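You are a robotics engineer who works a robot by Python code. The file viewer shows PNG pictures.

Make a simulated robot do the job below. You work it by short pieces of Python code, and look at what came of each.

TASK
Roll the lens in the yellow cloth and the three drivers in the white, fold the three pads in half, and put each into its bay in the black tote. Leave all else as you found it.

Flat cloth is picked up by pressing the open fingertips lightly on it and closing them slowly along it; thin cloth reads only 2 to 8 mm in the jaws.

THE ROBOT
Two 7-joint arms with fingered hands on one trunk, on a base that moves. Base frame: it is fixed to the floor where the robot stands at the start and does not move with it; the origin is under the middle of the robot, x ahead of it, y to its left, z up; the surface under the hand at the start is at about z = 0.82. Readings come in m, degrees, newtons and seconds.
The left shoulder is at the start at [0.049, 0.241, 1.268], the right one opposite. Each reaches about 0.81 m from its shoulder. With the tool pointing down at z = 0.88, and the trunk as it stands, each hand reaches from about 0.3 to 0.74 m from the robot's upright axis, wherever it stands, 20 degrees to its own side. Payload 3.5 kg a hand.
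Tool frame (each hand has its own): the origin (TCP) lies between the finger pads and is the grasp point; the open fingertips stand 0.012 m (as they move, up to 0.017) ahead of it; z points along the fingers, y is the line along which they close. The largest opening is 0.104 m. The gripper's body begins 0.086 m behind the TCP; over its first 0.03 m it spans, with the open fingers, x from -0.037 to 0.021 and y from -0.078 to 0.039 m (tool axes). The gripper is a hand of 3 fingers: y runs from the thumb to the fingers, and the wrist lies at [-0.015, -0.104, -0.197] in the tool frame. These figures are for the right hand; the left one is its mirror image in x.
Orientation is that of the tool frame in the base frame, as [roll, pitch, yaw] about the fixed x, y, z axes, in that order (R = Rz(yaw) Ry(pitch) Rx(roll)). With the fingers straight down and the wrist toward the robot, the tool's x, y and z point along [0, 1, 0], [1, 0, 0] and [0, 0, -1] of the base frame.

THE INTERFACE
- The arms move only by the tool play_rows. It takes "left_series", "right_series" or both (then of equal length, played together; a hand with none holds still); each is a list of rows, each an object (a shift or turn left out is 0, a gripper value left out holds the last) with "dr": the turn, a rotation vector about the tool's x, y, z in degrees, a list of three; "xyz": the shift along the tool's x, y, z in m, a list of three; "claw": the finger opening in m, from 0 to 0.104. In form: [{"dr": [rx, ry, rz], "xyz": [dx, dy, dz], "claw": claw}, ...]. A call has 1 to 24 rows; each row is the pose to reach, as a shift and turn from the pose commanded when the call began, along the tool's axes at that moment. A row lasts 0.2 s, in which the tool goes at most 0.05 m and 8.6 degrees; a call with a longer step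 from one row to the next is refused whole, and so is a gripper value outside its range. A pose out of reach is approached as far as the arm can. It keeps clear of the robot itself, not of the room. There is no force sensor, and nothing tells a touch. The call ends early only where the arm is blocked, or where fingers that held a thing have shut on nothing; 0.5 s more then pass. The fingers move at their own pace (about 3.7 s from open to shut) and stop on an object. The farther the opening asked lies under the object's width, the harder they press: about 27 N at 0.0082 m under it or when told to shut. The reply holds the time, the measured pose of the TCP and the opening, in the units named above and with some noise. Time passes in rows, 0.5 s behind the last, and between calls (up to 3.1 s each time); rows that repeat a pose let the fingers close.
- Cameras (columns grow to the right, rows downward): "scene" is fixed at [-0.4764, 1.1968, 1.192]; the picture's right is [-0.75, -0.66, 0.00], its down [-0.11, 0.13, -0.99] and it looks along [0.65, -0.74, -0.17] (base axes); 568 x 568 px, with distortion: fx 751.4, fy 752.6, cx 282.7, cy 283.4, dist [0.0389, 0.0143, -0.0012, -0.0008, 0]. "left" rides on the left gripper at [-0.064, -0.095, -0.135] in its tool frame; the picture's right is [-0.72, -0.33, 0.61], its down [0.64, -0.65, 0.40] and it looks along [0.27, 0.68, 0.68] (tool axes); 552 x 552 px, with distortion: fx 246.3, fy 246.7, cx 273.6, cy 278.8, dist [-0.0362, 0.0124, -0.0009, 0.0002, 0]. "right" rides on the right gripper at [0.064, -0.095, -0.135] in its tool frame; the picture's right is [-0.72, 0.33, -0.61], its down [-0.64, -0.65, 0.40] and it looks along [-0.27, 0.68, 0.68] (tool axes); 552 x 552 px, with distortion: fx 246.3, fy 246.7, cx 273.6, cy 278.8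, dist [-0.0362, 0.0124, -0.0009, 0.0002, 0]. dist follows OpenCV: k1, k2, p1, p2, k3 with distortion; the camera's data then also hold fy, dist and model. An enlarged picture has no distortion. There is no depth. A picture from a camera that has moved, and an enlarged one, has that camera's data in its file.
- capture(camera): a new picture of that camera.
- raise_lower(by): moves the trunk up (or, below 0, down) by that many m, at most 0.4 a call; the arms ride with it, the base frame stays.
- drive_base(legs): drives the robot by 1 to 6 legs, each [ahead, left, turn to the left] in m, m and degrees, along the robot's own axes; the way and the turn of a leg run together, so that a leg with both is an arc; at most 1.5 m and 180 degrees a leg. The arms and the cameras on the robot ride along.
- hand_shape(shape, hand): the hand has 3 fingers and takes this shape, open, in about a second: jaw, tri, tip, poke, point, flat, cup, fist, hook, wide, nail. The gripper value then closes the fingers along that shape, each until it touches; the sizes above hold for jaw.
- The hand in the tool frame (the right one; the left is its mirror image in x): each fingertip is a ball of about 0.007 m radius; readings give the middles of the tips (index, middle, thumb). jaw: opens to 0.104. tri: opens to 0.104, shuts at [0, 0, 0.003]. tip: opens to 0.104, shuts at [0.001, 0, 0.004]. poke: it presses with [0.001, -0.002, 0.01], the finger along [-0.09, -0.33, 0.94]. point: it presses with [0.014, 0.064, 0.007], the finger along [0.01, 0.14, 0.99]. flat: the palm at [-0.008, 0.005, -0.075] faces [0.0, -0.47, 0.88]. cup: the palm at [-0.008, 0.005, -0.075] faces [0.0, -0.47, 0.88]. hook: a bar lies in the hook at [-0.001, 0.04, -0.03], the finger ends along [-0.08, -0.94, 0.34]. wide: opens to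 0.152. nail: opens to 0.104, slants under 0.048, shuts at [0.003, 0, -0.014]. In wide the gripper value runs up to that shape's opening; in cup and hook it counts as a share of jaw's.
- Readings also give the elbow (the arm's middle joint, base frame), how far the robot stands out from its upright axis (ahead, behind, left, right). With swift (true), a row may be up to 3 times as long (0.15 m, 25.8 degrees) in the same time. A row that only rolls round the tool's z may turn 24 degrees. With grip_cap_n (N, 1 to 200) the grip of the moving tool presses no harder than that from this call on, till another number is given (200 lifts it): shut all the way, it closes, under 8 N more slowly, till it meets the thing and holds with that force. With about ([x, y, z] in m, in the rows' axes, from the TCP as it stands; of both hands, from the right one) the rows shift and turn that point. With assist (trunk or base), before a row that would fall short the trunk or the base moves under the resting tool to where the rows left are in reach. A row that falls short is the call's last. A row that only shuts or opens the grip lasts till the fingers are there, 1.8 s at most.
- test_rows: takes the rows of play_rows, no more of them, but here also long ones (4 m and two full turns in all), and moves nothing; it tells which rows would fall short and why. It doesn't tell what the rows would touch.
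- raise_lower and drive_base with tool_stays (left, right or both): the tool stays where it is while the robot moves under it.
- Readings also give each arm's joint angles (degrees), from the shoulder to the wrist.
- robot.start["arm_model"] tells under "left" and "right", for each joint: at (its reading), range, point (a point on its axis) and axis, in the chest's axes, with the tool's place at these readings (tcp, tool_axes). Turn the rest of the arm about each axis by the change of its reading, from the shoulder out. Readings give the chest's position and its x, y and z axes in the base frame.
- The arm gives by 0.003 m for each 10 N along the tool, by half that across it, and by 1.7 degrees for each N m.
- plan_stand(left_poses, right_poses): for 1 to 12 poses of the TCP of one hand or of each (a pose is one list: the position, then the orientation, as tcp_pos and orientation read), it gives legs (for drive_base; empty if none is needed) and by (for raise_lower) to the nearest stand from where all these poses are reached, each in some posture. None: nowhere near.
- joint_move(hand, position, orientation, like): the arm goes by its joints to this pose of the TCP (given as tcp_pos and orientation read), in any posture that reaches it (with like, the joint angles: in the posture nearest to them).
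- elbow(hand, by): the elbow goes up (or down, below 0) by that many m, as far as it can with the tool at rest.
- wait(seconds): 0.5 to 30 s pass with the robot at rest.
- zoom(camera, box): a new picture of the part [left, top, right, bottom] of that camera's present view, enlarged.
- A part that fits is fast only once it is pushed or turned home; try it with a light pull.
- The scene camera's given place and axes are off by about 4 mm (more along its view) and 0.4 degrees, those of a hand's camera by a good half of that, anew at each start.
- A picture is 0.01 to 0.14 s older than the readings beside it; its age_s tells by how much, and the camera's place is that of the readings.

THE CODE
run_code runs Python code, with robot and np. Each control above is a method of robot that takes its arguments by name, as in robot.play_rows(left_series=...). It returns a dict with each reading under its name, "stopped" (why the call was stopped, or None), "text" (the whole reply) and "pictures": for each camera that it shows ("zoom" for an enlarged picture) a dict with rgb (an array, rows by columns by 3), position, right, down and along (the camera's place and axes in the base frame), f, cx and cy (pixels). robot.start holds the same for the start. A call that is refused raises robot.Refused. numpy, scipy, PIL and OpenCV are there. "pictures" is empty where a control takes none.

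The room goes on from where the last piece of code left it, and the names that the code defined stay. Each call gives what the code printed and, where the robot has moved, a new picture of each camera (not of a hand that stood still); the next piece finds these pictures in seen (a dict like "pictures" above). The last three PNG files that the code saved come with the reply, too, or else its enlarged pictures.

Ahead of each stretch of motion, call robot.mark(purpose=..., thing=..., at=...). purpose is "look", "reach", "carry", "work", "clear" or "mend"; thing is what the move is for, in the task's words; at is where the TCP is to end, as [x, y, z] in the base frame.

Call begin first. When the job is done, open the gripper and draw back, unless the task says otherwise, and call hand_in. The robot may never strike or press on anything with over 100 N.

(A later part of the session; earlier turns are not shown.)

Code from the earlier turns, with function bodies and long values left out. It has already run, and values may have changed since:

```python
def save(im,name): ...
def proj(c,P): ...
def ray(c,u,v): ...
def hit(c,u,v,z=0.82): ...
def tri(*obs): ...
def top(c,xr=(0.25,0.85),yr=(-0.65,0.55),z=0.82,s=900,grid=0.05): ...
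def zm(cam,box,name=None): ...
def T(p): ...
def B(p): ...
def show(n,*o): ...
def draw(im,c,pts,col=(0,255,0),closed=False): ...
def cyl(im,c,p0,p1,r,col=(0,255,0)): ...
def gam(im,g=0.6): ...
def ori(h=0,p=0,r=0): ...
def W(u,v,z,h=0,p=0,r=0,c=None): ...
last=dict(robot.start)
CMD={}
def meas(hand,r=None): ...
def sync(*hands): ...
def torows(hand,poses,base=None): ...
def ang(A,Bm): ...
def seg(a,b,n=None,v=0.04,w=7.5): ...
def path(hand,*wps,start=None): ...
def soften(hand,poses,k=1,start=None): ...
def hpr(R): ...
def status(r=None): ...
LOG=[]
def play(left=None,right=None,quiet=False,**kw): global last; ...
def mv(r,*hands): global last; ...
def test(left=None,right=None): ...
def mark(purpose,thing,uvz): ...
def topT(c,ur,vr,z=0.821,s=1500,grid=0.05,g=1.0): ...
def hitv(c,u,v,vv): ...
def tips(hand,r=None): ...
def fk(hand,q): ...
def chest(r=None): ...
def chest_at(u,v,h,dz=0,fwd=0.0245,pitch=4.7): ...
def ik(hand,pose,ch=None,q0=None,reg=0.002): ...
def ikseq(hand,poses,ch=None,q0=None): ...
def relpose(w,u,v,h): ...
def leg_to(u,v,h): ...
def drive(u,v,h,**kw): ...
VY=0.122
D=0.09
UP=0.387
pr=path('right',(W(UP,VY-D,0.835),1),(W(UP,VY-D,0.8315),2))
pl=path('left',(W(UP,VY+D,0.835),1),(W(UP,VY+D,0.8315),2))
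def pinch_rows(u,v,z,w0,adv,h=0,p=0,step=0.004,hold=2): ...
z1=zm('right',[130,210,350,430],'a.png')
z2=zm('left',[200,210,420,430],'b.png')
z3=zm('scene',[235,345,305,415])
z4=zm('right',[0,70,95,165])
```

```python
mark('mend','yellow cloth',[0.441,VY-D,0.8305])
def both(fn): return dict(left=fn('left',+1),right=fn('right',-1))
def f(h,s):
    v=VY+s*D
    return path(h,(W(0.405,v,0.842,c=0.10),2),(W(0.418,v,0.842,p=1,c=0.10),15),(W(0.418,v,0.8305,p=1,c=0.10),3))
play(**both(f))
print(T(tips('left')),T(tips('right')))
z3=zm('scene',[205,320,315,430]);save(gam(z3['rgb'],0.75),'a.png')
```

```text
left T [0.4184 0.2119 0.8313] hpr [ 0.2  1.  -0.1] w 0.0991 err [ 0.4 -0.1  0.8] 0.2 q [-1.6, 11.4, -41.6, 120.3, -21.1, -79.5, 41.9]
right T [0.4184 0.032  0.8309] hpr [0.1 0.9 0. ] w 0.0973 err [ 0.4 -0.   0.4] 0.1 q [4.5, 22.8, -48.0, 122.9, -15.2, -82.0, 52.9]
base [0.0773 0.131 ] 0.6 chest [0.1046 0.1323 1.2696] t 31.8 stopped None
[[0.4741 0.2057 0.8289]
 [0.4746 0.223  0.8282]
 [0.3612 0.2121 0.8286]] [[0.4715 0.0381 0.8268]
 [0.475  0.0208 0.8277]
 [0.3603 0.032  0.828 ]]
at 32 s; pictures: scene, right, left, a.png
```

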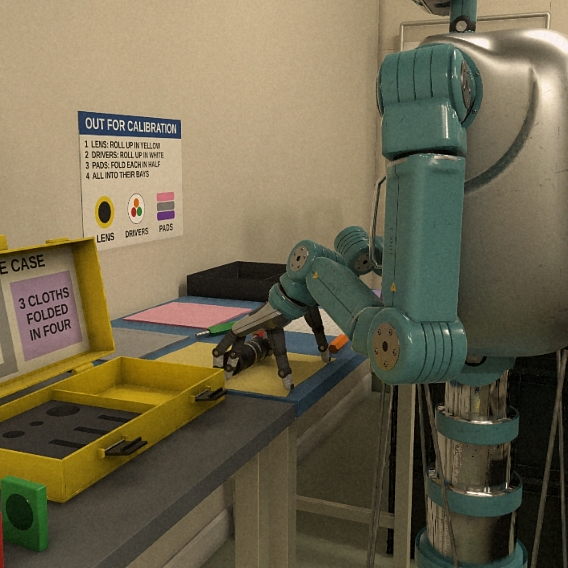

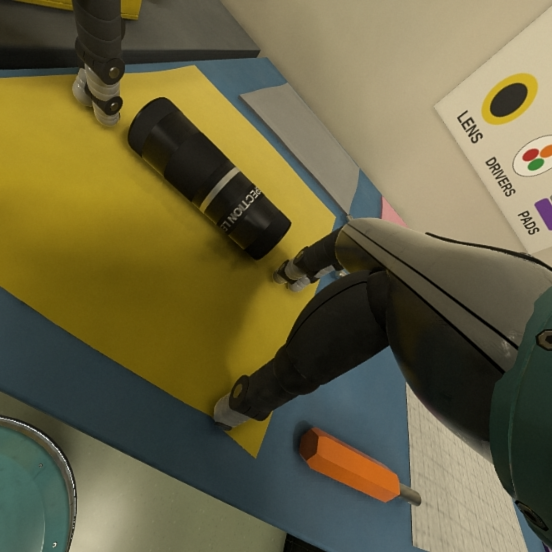

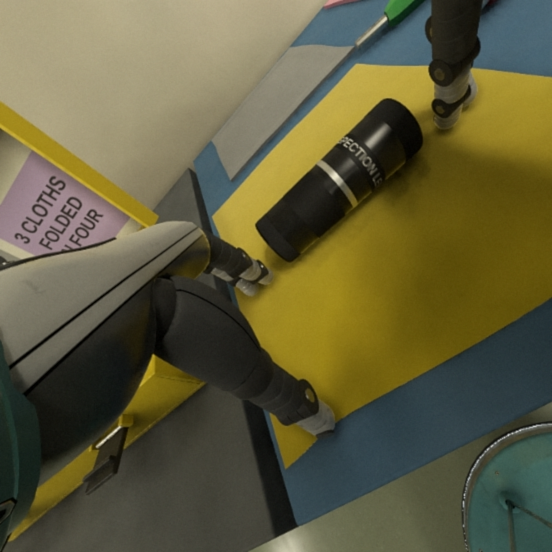

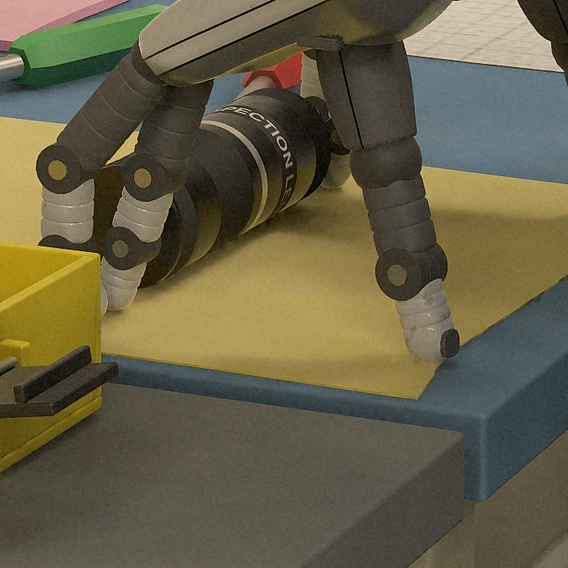

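```python
mark('work','yellow cloth',[0.438,VY-D,0.830])
def f(h,s):
    v=VY+s*D; n=12
    return [W(0.418+0.02*(i+1)/n,v,0.830,p=1,c=0.10-0.04*(i+1)/n) for i in range(n)]
play(**both(f))
print(T(tips('left')),T(tips('right')))
z3=zm('scene',[205,320,315,430]);save(gam(z3['rgb'],0.75),'a.png')
```

```text
left T [0.4383 0.2115 0.8321] hpr [ 0.1  1.1 -0.2] w 0.0606 err [ 0.3 -0.5  2.1] 0.2 q [3.0, 12.0, -42.2, 117.5, -18.0, -80.0, 43.2]
right T [0.4369 0.0323 0.8317] hpr [0.1 0.8 0. ] w 0.0528 err [-1.1  0.3  1.7] 0.2 q [7.1, 21.8, -46.7, 120.4, -12.7, -81.6, 51.6]
base [0.0772 0.1309] 0.6 chest [0.104  0.1323 1.2696] t 34.7 stopped None
[[0.4749 0.2059 0.8291]
 [0.4748 0.2225 0.8288]
 [0.3981 0.2111 0.8288]] [[0.4689 0.0383 0.8282]
 [0.4718 0.0211 0.8283]
 [0.4044 0.0317 0.8278]]
at 36 s; pictures: scene, right, left, a.png
```

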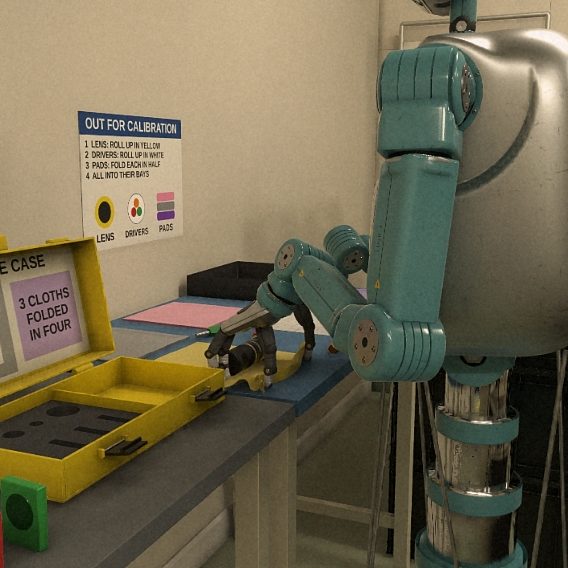

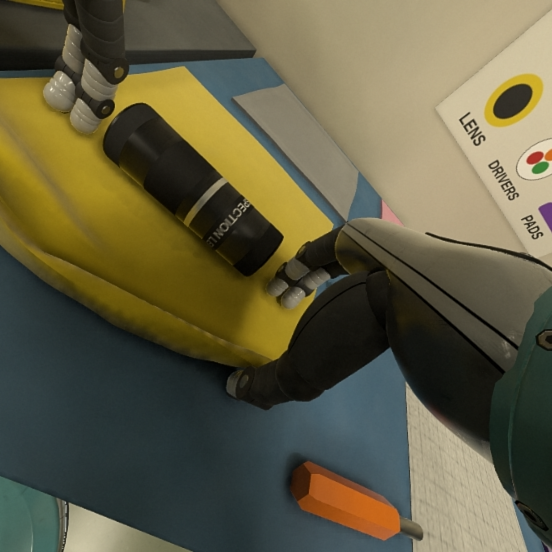

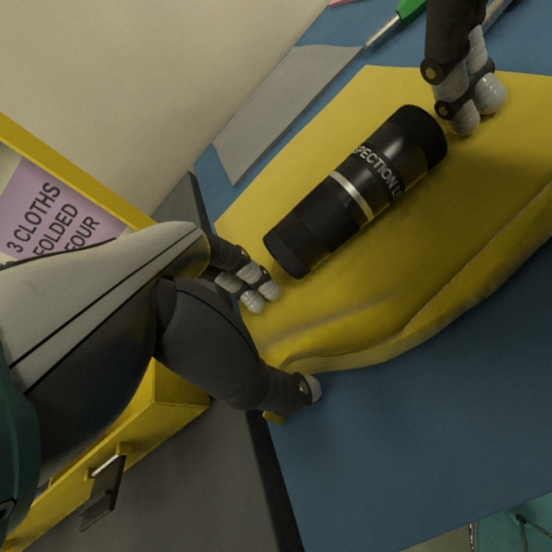

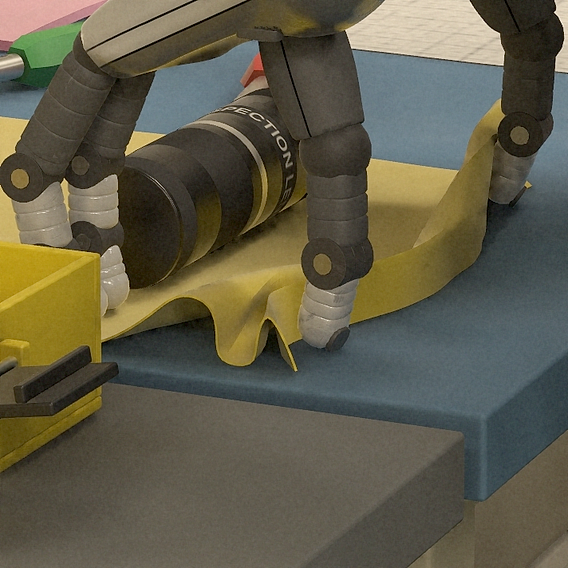

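```python
z1=zm('right',[150,230,370,450]);save(gam(z1['rgb'],0.75),'a.png');z2=zm('left',[200,230,420,450]);save(gam(z2['rgb'],0.75),'b.png')
save(np.vstack([topT(seen['right'],(0.32,0.54),(-0.06,0.30),s=2000,grid=0.02,g=0.75),topT(seen['left'],(0.32,0.54),(-0.06,0.30),s=2000,grid=0.02,g=0.75)]),'c.png')
```

```text
at 36 s; pictures: a.png, b.png, c.png
```

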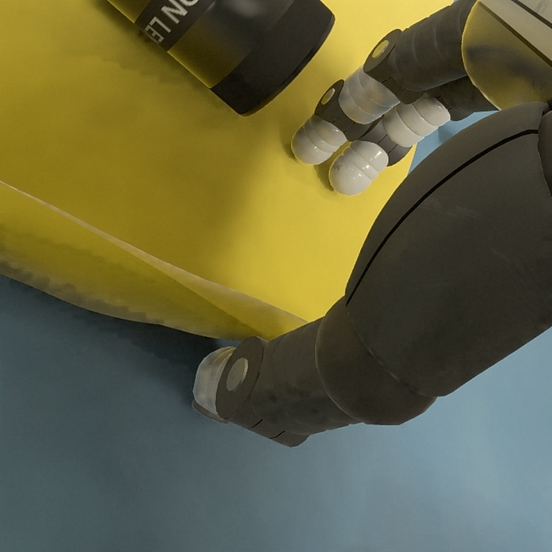

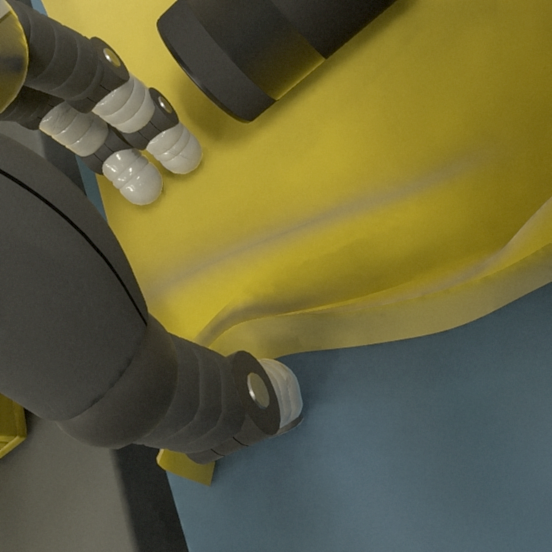

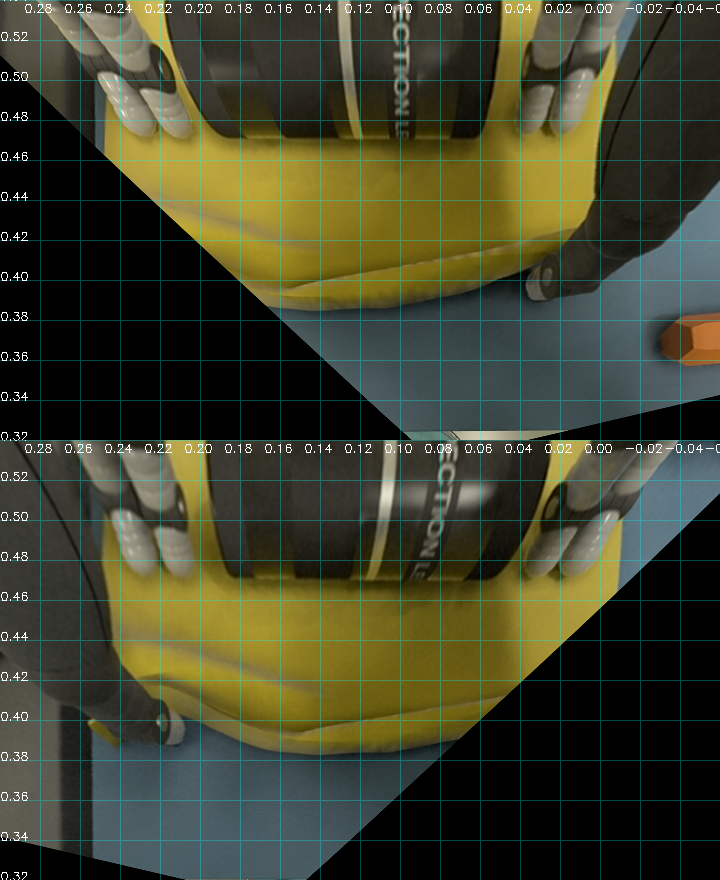

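```python
mark('work','yellow cloth',[0.411,VY-D,0.8345])
def f(h,s):
    v=VY+s*D; n=13; w0=0.06 if s>0 else 0.053
    return [W(0.438-0.027*(i+1)/n,v,0.8345,p=3,c=w0*(1-(i+1)/n)) for i in range(n)]+[W(0.411,v,0.8345,p=3,c=0)]
play(**both(f))
print(T(tips('left')),T(tips('right')))
z3=zm('scene',[205,320,315,430]);save(gam(z3['rgb'],0.75),'a.png')
```

```text
left T [0.4114 0.2121 0.8354] hpr [0.  3.  0.2] w 0.0 err [0.4 0.1 0.9] 0.2 q [-1.9, 13.6, -44.4, 122.1, -23.4, -79.4, 44.9]
right T [0.4115 0.0318 0.8345] hpr [ 0.1  2.8 -0.2] w 0.0 err [ 0.5 -0.2  0. ] 0.3 q [2.4, 23.2, -48.7, 124.6, -18.6, -81.4, 53.6]
base [0.0773 0.131 ] 0.6 chest [0.1047 0.1323 1.2695] t 38.8 stopped None
[[0.4163 0.2062 0.8304]
 [0.4133 0.2231 0.8304]
 [0.4016 0.212  0.8311]] [[0.4156 0.0376 0.8306]
 [0.4149 0.0203 0.8298]
 [0.4028 0.0317 0.8306]]
at 40 s; pictures: scene, right, left, a.png
```

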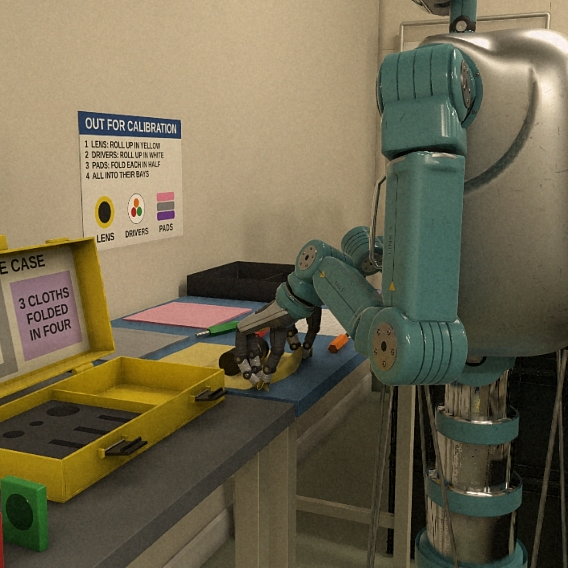

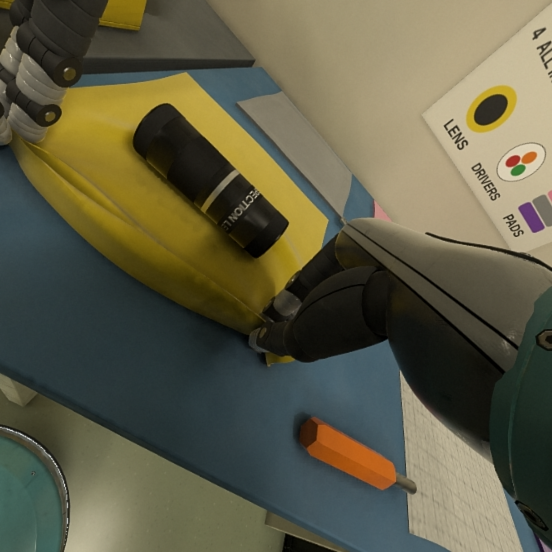

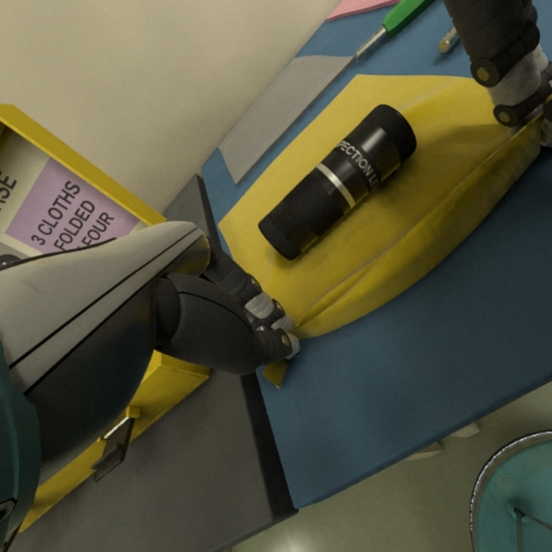

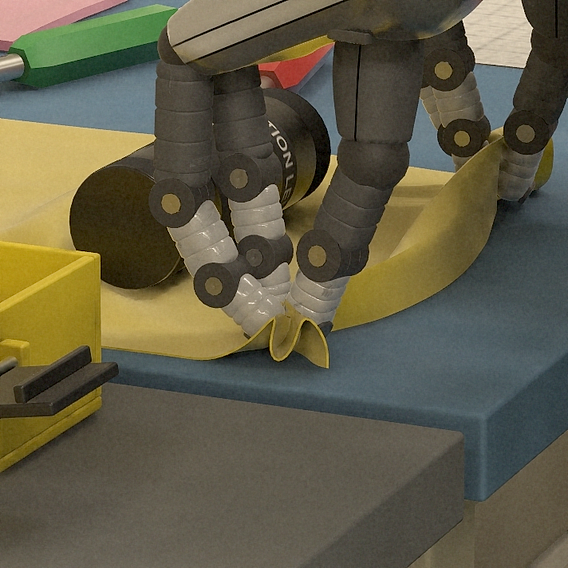

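```python
from scipy.interpolate import CubicSpline
def arc(pts,n):
    pts=np.array(pts,float); d=np.r_[0,np.cumsum(np.linalg.norm(np.diff(pts[:,:2],axis=0),axis=1))]
    return CubicSpline(d,pts,bc_type='natural')(np.linspace(0,d[-1],n+1)[1:])
mark('work','yellow cloth',[0.485,VY-D,0.897])
A=arc([(0.411,0.8345,3,0),(0.421,0.866,-3,0.002),(0.449,0.891,-12,0.003),(0.485,0.897,-20,0.004)],10)
play(**both(lambda h,s:[W(u,VY+s*(D+dv),z,p=p) for u,z,p,dv in A]))
print(T(tips('left')),T(tips('right')))
z3=zm('scene',[185,300,315,430]);save(gam(z3['rgb'],0.75),'a.png')
```

```text
left T [0.4849 0.2151 0.8981] hpr [ -0.3 -20.2  -0.1] w 0.0 err [-0.1 -0.9  1.1] 0.4 q [30.2, 10.1, -39.2, 107.0, 14.2, -106.8, 41.9]
right T [0.4847 0.0295 0.8981] hpr [ -0.  -20.2   0. ] w 0.0 err [-0.3  1.5  1.1] 0.2 q [27.8, 12.7, -35.5, 110.0, 14.5, -107.4, 40.0]
base [0.0773 0.131 ] 0.6 chest [0.1045 0.1324 1.2697] t 42.3 stopped None
[[0.4874 0.2109 0.8927]
 [0.4845 0.2264 0.8937]
 [0.4749 0.2145 0.8971]] [[0.4858 0.0314 0.8933]
 [0.485  0.0198 0.8939]
 [0.4748 0.0293 0.8972]]
at 42 s; pictures: scene, right, left, a.png
```

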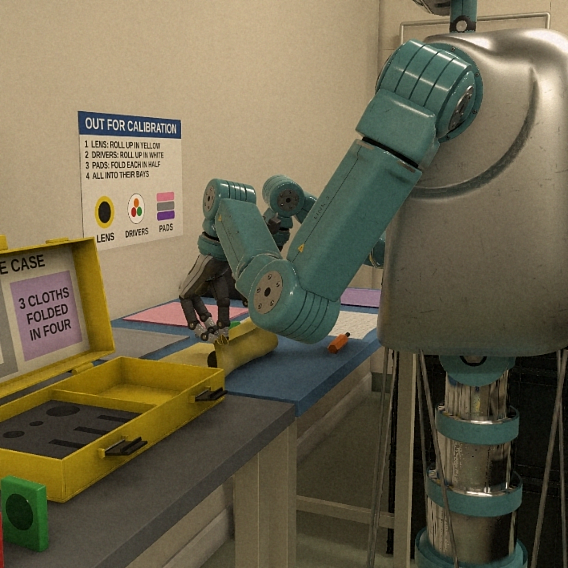

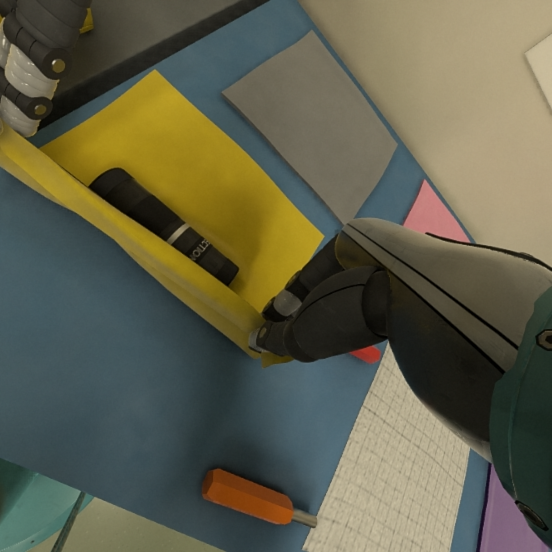

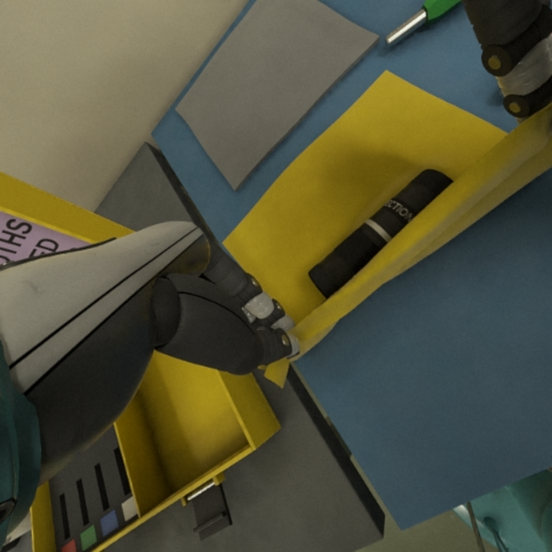

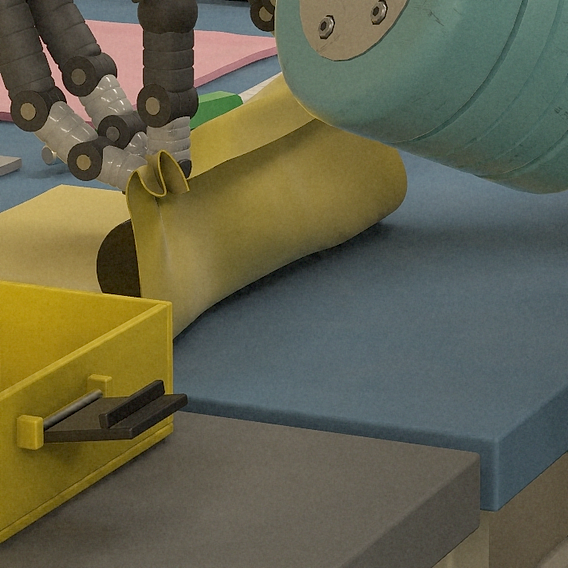

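```python
save(np.hstack([topT(seen['right'],(0.40,0.72),(-0.06,0.30),z=0.843,s=1600,grid=0.02,g=0.75),topT(seen['left'],(0.40,0.72),(-0.06,0.30),z=0.843,s=1600,grid=0.02,g=0.75)]),'b.png')
print(T(hit(seen['right'],155,70,0.822)),T(hit(seen['right'],324,236,0.822)),T(hit(seen['left'],387,70,0.822)),T(hit(seen['left'],223,242,0.822)))
im=gam(z3['rgb'],0.75); cyl(im,z3,B([0.495,VY-0.06,0.843]),B([0.495,VY+0.06,0.843]),0.021); save(im,'a.png')
```

```text
[0.6364 0.2493 0.822 ] [ 0.6434 -0.0013  0.822 ] [ 0.6427 -0.0054  0.822 ] [0.6384 0.2492 0.822 ]
at 42 s; pictures: b.png, a.png
```

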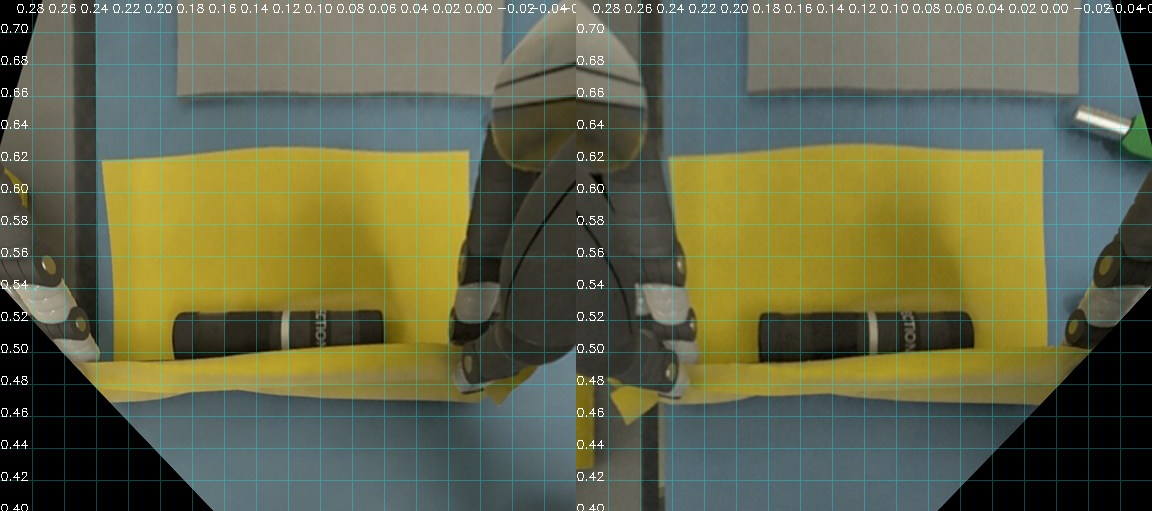

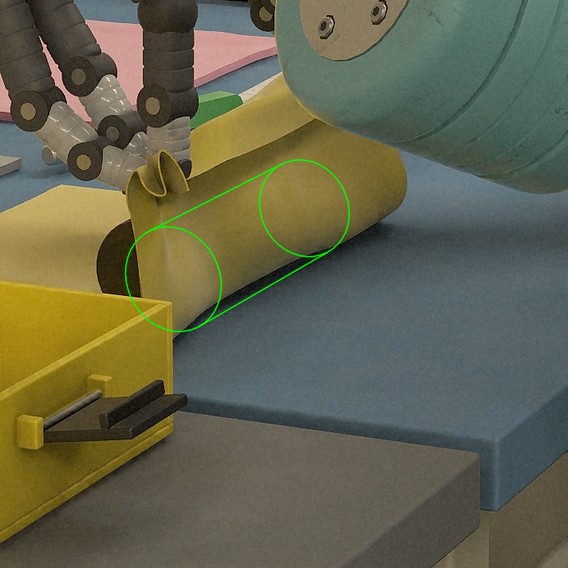

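```python
mark('work','yellow cloth',[0.537,VY-D,0.848])
A=arc([(0.485,0.897,-20,0.004),(0.515,0.890,-25,0.004),(0.535,0.868,-30,0.003),(0.537,0.848,-32,0.002)],8)
play(**both(lambda h,s:[W(u,VY+s*(D+dv),z,p=p) for u,z,p,dv in A]))
z3=zm('scene',[185,300,315,430]);save(gam(z3['rgb'],0.75),'a.png')
```

```text
left T [0.5372 0.2132 0.8495] hpr [  0.  -31.8  -0.3] w 0.0 err [ 0.2 -0.8  1.5] 0.4 q [46.4, 9.9, -49.2, 75.4, 33.0, -94.2, 42.2]
right T [0.5374 0.0311 0.8496] hpr [  0.1 -32.1  -0.1] w 0.0 err [0.4 1.1 1.6] 0.2 q [43.6, 12.4, -44.6, 78.5, 31.4, -96.2, 39.8]
base [0.0773 0.131 ] 0.6 chest [0.1046 0.1323 1.2695] t 44.4 stopped None
at 44 s; pictures: scene, right, left, a.png
```

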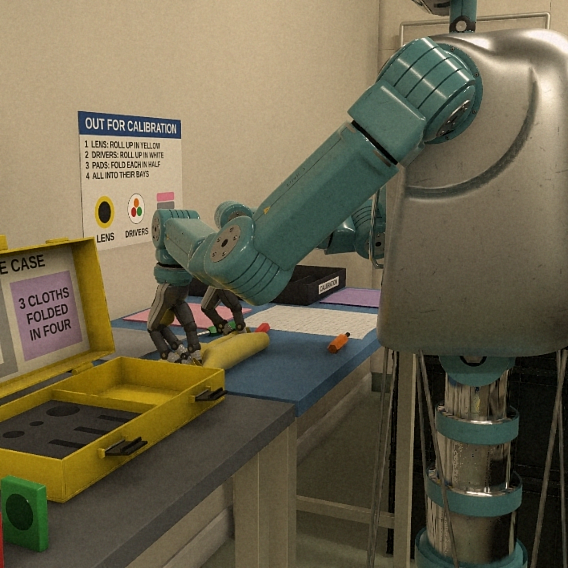

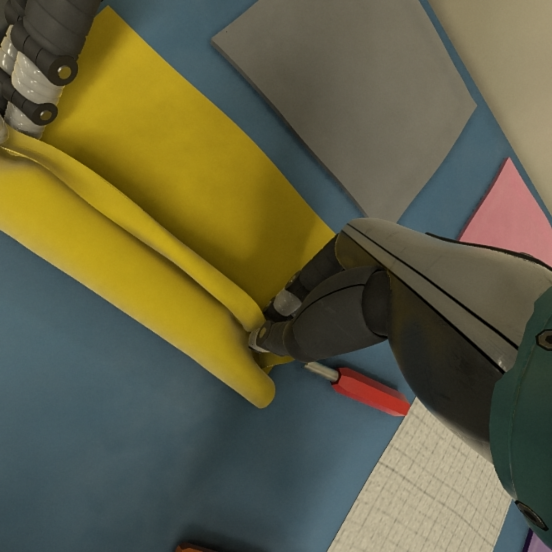

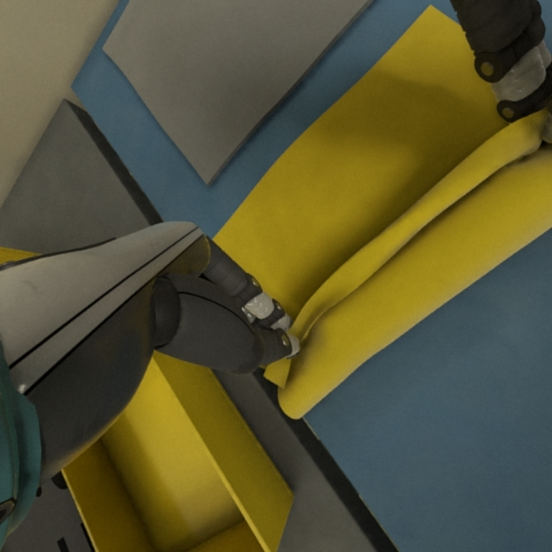

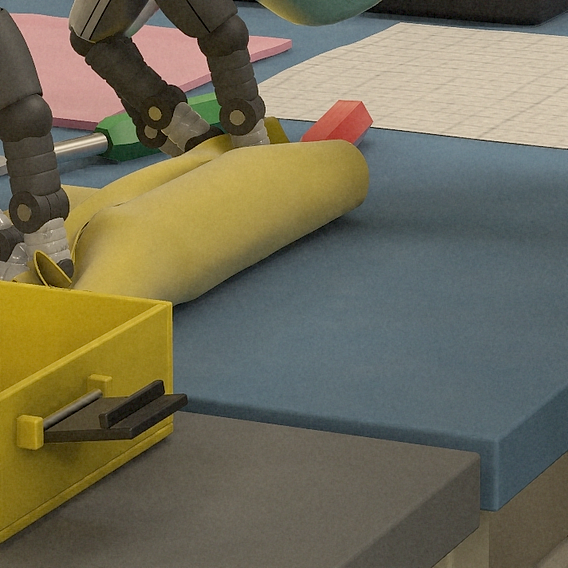

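```python
mark('clear','yellow cloth',[0.545,VY-D,0.90])
def f(h,s):
    v=VY+s*(D+0.002)
    return path(h,(W(0.544,v,0.850,p=-32,c=0.024),5),(W(0.552,v,0.895,p=-22,c=0.03),3))
a=both(f)
a['left']+=path('left',(W(0.47,0.285,0.93,p=0,c=0.05),7),start=a['left'][-1])
a['right']+=path('right',(W(0.43,VY,0.885,p=28,c=0.07),7),start=a['right'][-1])
play(**a)
mark('reach','yellow cloth',[0.43,VY,0.80])
r=robot.hand_shape(shape='flat',hand='right'); last=r; status(); print(r['right_fingertips'],T(tips('right')))
z3=zm('scene',[170,280,320,430]);save(gam(z3['rgb'],0.75),'a.png')
```

```text
left T [0.4698 0.2847 0.9307] hpr [ 0.   0.2 -0.2] w 0.0484 err [-0.2 -0.3  0.7] 0.3 q [27.8, 36.1, -49.1, 131.9, 11.2, -94.4, 58.0]
right T [0.441  0.1137 0.8858] hpr [-0.2 23.6  0. ] w 0.0699 err [11.  -8.3  0.8] 4.4 q [20.3, 17.8, -75.8, 117.9, -39.4, -89.3, 73.9]
base [0.0773 0.131 ] 0.6 chest [0.1046 0.1322 1.2701] t 47.9 stopped None
left T [0.4697 0.2846 0.9307] hpr [-0.   0.1 -0.2] w 0.0484 err [-0.3 -0.4  0.7] 0.2 q [27.9, 36.0, -49.1, 131.8, 11.3, -94.4, 57.9]
right T [0.441  0.1138 0.8859] hpr [-0.2 23.5  0. ] w 0.096 err [11.  -8.2  0.9] 4.5 q [20.3, 17.8, -75.7, 117.9, -39.3, -89.4, 73.9]
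base [0.0773 0.131 ] 0.6 chest [0.1045 0.1324 1.2701] t 48.8 stopped None
[[0.0113, 0.0931, -0.0197], [-0.0112, 0.1019, -0.0138], [0.0475, 0.0521, -0.0449]] [[0.5186 0.1248 0.9411]
 [0.529  0.1023 0.9392]
 [0.4711 0.1612 0.9479]]
at 49 s; pictures: scene, right, left, a.png
```

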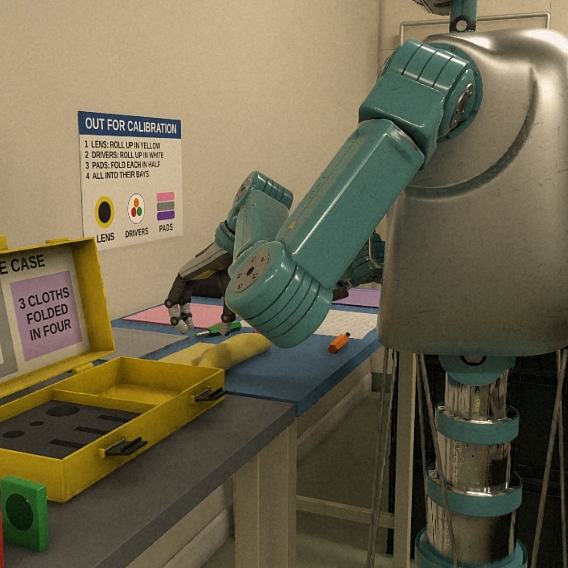

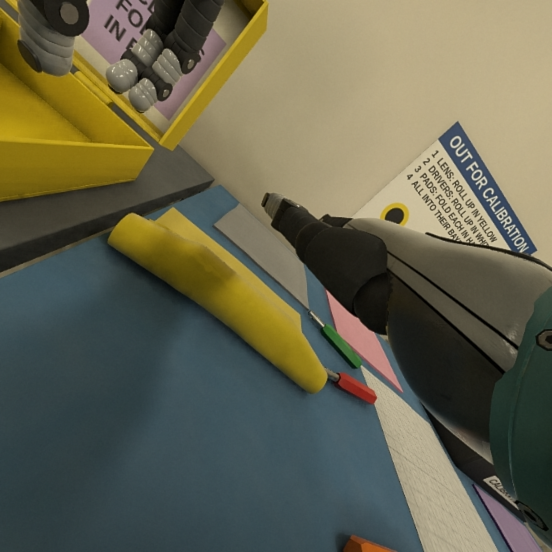

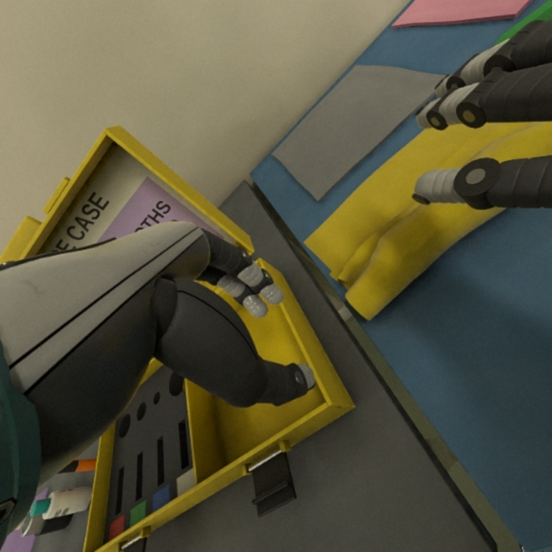

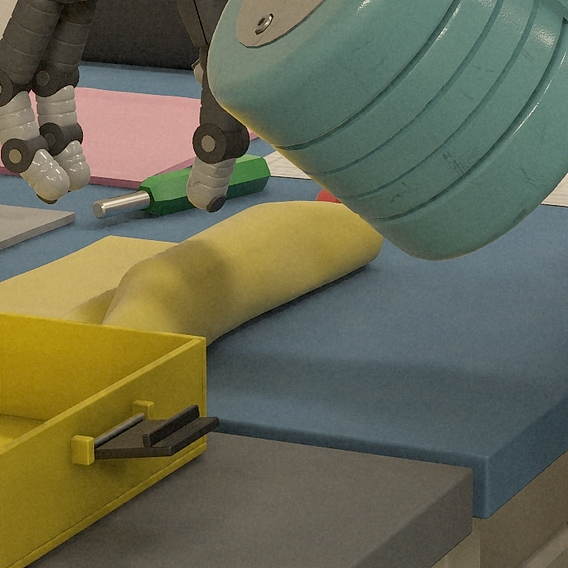

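```python
print(LOG[-1]['text']); print(LOG[-1].keys())
z2=zm('left',[290,90,552,352]);save(gam(z2['rgb'],0.8),'b.png')
z1=zm('right',[90,170,350,430]);save(gam(z1['rgb'],0.8),'a.png')
sync('right')
test(right=[W(0.44,VY,0.80,p=28),W(0.50,VY,0.80,p=28),W(0.68,VY,0.80,p=28)])
```

```text
time_s: 47.9
left_tcp_pos: [0.3588, 0.4159, 0.9307]
left_orientation: [179.8, 0.2, 108.0]
left_gripper_width: 0.0484
left_shape: jaw
left_fingertips: [[-0.006, 0.0317, 0.0039], [0.0105, 0.0323, 0.0035], [-0.0003, -0.0328, 0.0034]]
left_joint angles: [27.8, 36.1, -49.1, 131.9, 11.2, -94.4, 58.0]
left_elbow: [0.062, 0.582, 1.04]
right_tcp_pos: [0.3843, 0.2444, 0.8858]
right_orientation: [156.4, 0.0, 107.8]
right_gripper_width: 0.0699
right_shape: jaw
right_fingertips: [[0.0056, 0.0425, 0.0038], [-0.0115, 0.0423, 0.0035], [0.001, -0.0427, 0.0035]]
right_joint angles: [20.3, 17.8, -75.8, 117.9, -39.4, -89.3, 73.9]
right_elbow: [0.257, -0.098, 0.986]
right hand out of reach, approached as far as the arm can: row 15 (row 15: the arm would meet the robot's body; short by 0.014 m and 4.0 degrees)
left joints allow a turn about the tool's z of: [250.0, -50.0]
right joints allow a turn about the tool's z of: [0.0, -220.0]
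trunk travel left (down, up): [-0.364, 0.39]
robot x, y, heading: [0.033, 0.1485, 18.6]
stands out: [0.46, 0.24, 0.47, 0.37]
chest position: [0.0586, 0.158, 1.2701]
chest axes: [[0.9446, 0.3179, -0.0818], [-0.3189, 0.9478, 0.0001], [0.0776, 0.026, 0.9966]]
dict_keys(['stopped', 'text', 'time_s', 'left_tcp_pos', 'left_orientation', 'left_gripper_width', 'left_shape', 'left_fingertips', 'left_joint angles', 'left_elbow', 'right_tcp_pos', 'right_orientation', 'right_gripper_width', 'right_shape', 'right_fingertips', 'right_joint angles', 'right_elbow', 'right hand out of reach, approached as far as the arm can', "left joints allow a turn about the tool's z of", "right joints allow a turn about the tool's z of", 'trunk travel left (down, up)', 'robot x, y, heading', 'stands out', 'chest position', 'chest axes', 'pictures'])
every row is in reach
right fingertips at the last pose, as now bent (base frame): [[0.674, 0.359, 0.863], [0.691, 0.342, 0.86], [0.617, 0.38, 0.864]]
at 49 s; pictures: scene, b.png, a.png
```

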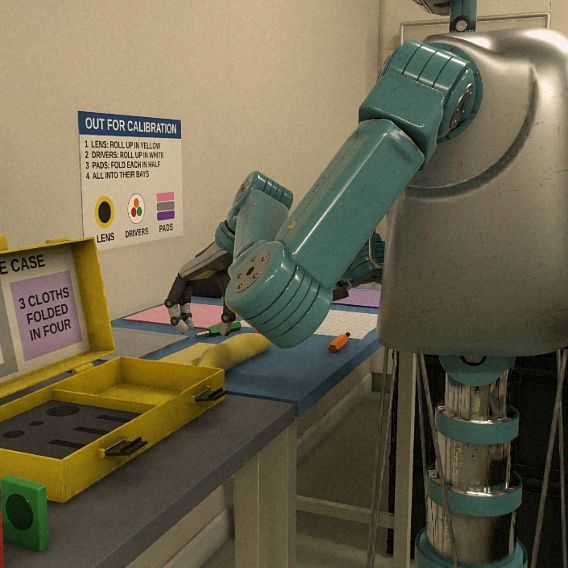

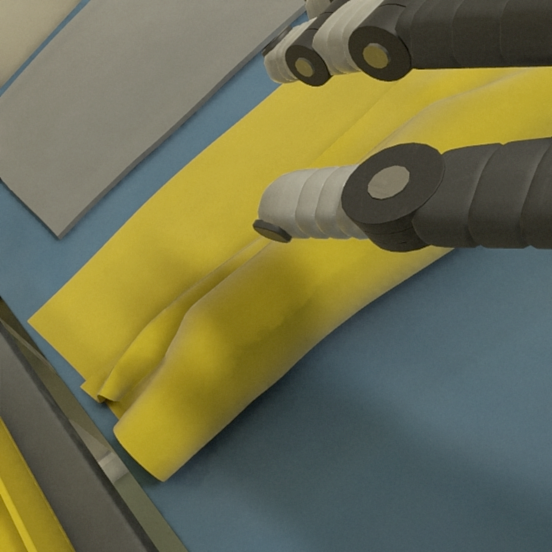

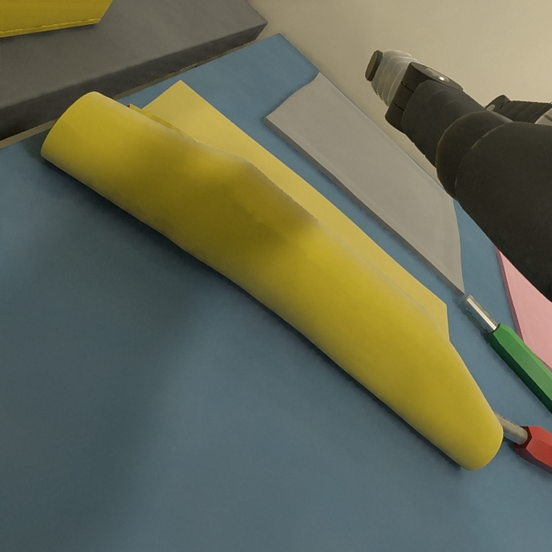

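```python
z3=zm('scene',[170,300,290,420])
ims=[]
for c in(z1,z2,z3):
    im=gam(c['rgb'],0.8); cyl(im,c,B([0.52,VY-0.06,0.843]),B([0.52,VY+0.06,0.843]),0.023); ims.append(im[:552,:552])
save(np.hstack(ims),'a.png')
save(topT(seen['left'],(0.42,0.72),(-0.06,0.30),z=0.825,s=2000,grid=0.02,g=0.8),'b.png')
```

```text
at 49 s; pictures: a.png, b.png
```

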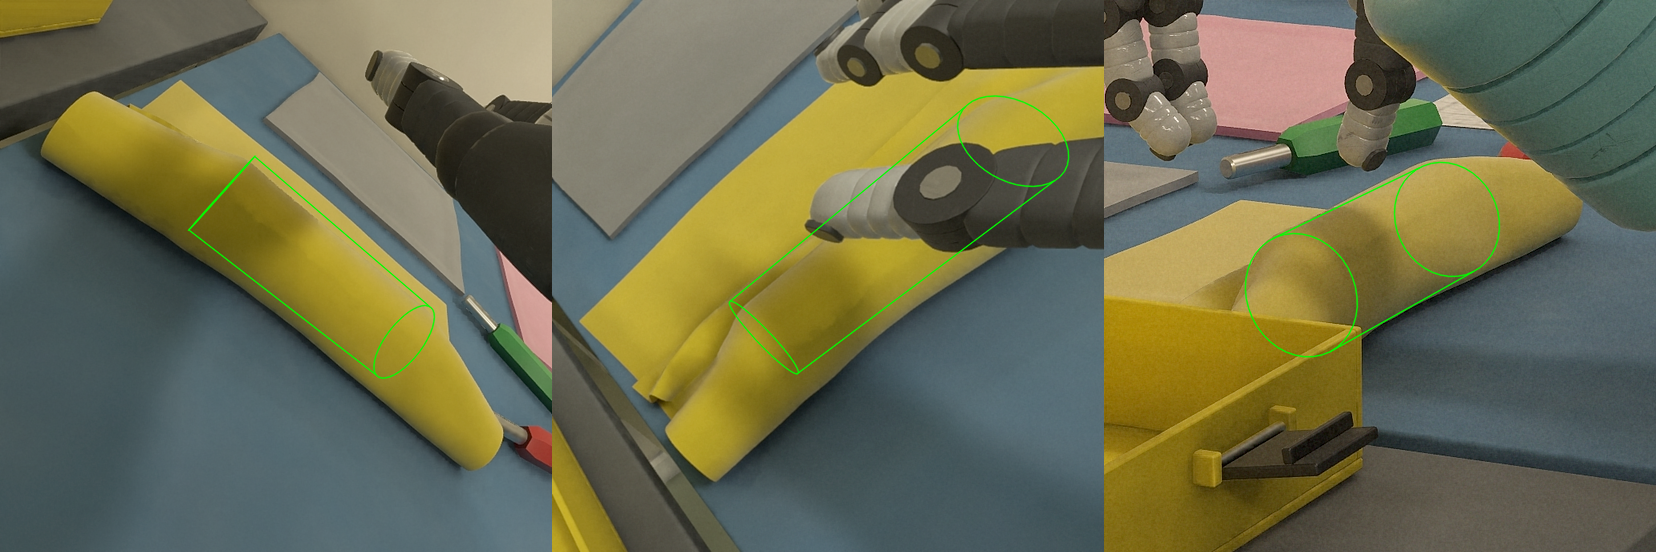

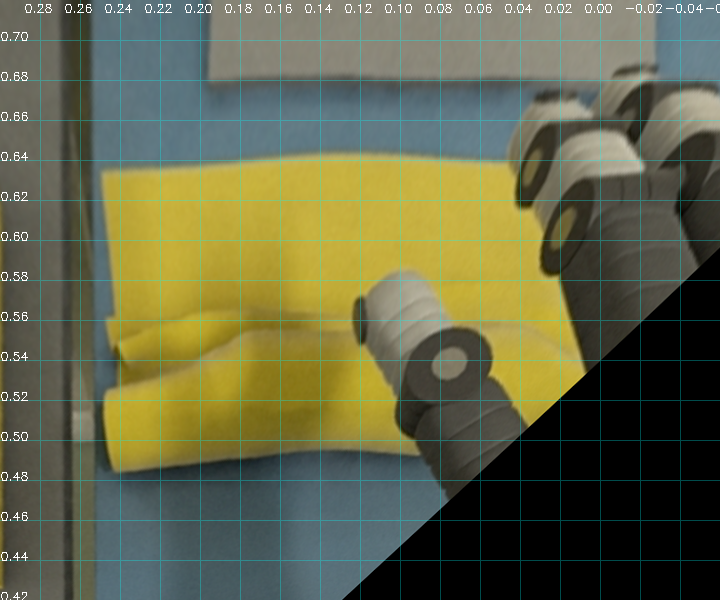

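```python
def play(left=None,right=None,quiet=False,**kw):
    global last
    n=max(len(left or[]),len(right or[]))
    for s in(left,right):
        if s: s+= [s[-1]]*(n-len(s))
    k=int(np.ceil(n/24)); m=int(np.ceil(n/k))
    for i in range(0,n,m):
        a={}
        if left: a['left_series']=torows('left',left[i:i+m])
        if right: a['right_series']=torows('right',right[i:i+m])
        r=robot.play_rows(**a,**kw); last=r; LOG.append(r)
        for h,s in(('left',left),('right',right)):
            if s: CMD[h]=s[i:i+m][-1][:2]
        short=[k_ for k_ in r if 'out of reach' in k_ or 'short' in k_]
        if r['stopped'] or short:
            print('STOPPED',r['stopped'],[(k_,r[k_]) for k_ in short]); status(); sync(*[h for h,s in(('left',left),('right',right)) if s]); return False
    if not quiet: status()
    return True
def ok(left=None,right=None):
    a={}
    if left: a['left_series']=torows('left',left[:24])
    if right: a['right_series']=torows('right',right[:24])
    if left and right:
        n=max(len(a['left_series']),len(a['right_series']))
        for k in a: a[k]+=[a[k][-1]]*(n-len(a[k]))
    t=robot.test_rows(**a)['text']
    if not t.startswith('every row'): print(t); return False
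    return True
mark('work','lens in yellow cloth',[0.52,VY+0.005,0.804])
p=path('right',(W(0.456,VY+0.005,0.83,p=30),3),(W(0.457,VY+0.005,0.811,p=33),2),(W(0.458,VY+0.005,0.804,p=33),2),(W(0.52,VY+0.005,0.804,p=33),6))
if ok(right=p): play(right=p)
print(last['right_fingertips'],T(tips('right')))
z2=zm('left',[290,60,552,322]);save(gam(z2['rgb'],0.8),'b.png');z3=zm('scene',[160,290,290,420]);save(gam(z3['rgb'],0.75),'a.png')
```

```text
left T [0.4699 0.2846 0.9306] hpr [-0.   0.1 -0.1] w 0.0484 err [-0.1 -0.4  0.6] 0.1 q [27.9, 36.0, -49.0, 131.8, 11.4, -94.5, 57.9]
right T [0.5199 0.1271 0.8041] hpr [ 0.4 32.8 -0.1] w 0.096 err [-0.1  0.1  0.1] 0.5 q [24.9, 12.4, -77.6, 86.7, -49.2, -70.7, 93.9]
base [0.0773 0.131 ] 0.6 chest [0.1045 0.1323 1.2697] t 52.0 stopped None
[[0.0121, 0.0959, -0.025], [-0.0107, 0.1062, -0.0197], [0.0396, 0.0566, -0.047]] [[0.5869 0.1398 0.877 ]
 [0.5986 0.117  0.8782]
 [0.5417 0.1669 0.8742]]
at 52 s; pictures: scene, right, b.png, a.png
```

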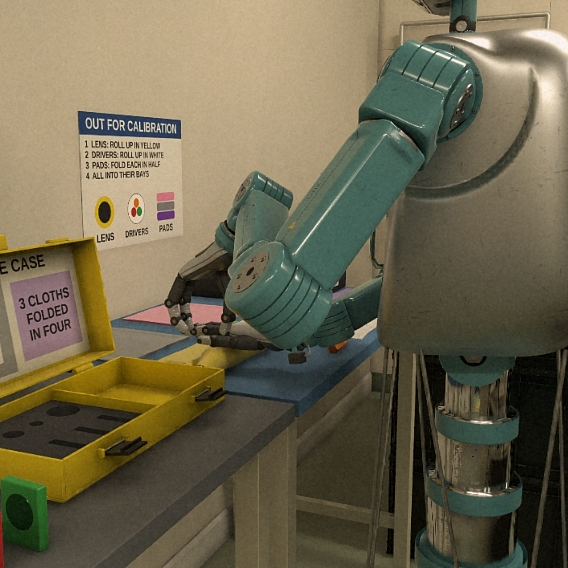

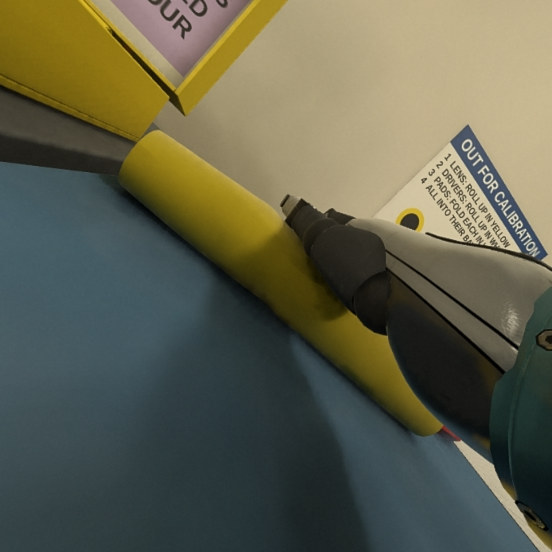

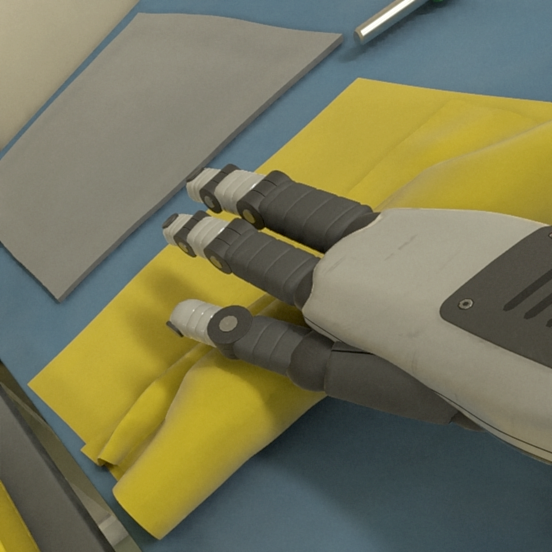

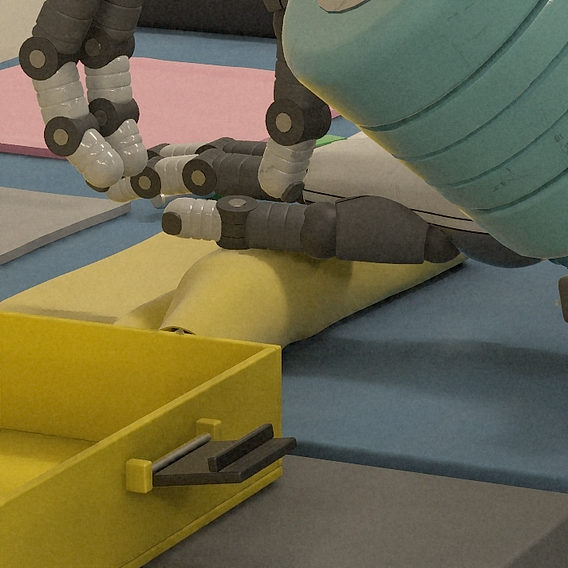

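```python
mark('work','lens in yellow cloth',[0.59,VY+0.005,0.798])
p=path('right',(W(0.521,VY+0.005,0.798,p=33,r=3),2),(W(0.59,VY+0.005,0.798,p=33,r=3),7))
if ok(right=p): play(right=p)
print(last['right_fingertips'],T(tips('right')))
z2=zm('left',[290,60,552,322]);save(gam(z2['rgb'],0.8),'b.png');z3=zm('scene',[160,290,290,420]);save(gam(z3['rgb'],0.75),'a.png')
```

```text
left T [0.4695 0.2846 0.9307] hpr [-0.   0.1 -0.1] w 0.0484 err [-0.5 -0.4  0.7] 0.1 q [27.9, 36.0, -49.1, 131.8, 11.4, -94.4, 57.9]
right T [0.5891 0.1286 0.8016] hpr [ 0.6 33.4  3.5] w 0.096 err [-0.9  1.6  3.6] 0.9 q [31.6, 9.3, -74.5, 74.5, -46.1, -60.4, 99.7]
base [0.0773 0.131 ] 0.6 chest [0.104  0.1323 1.2698] t 54.1 stopped None
[[0.0121, 0.0959, -0.025], [-0.0107, 0.1062, -0.0197], [0.041, 0.0559, -0.0472]] [[0.6553 0.1368 0.8759]
 [0.667  0.1141 0.8757]
 [0.6094 0.1654 0.8741]]
at 56 s; pictures: scene, right, b.png, a.png
```

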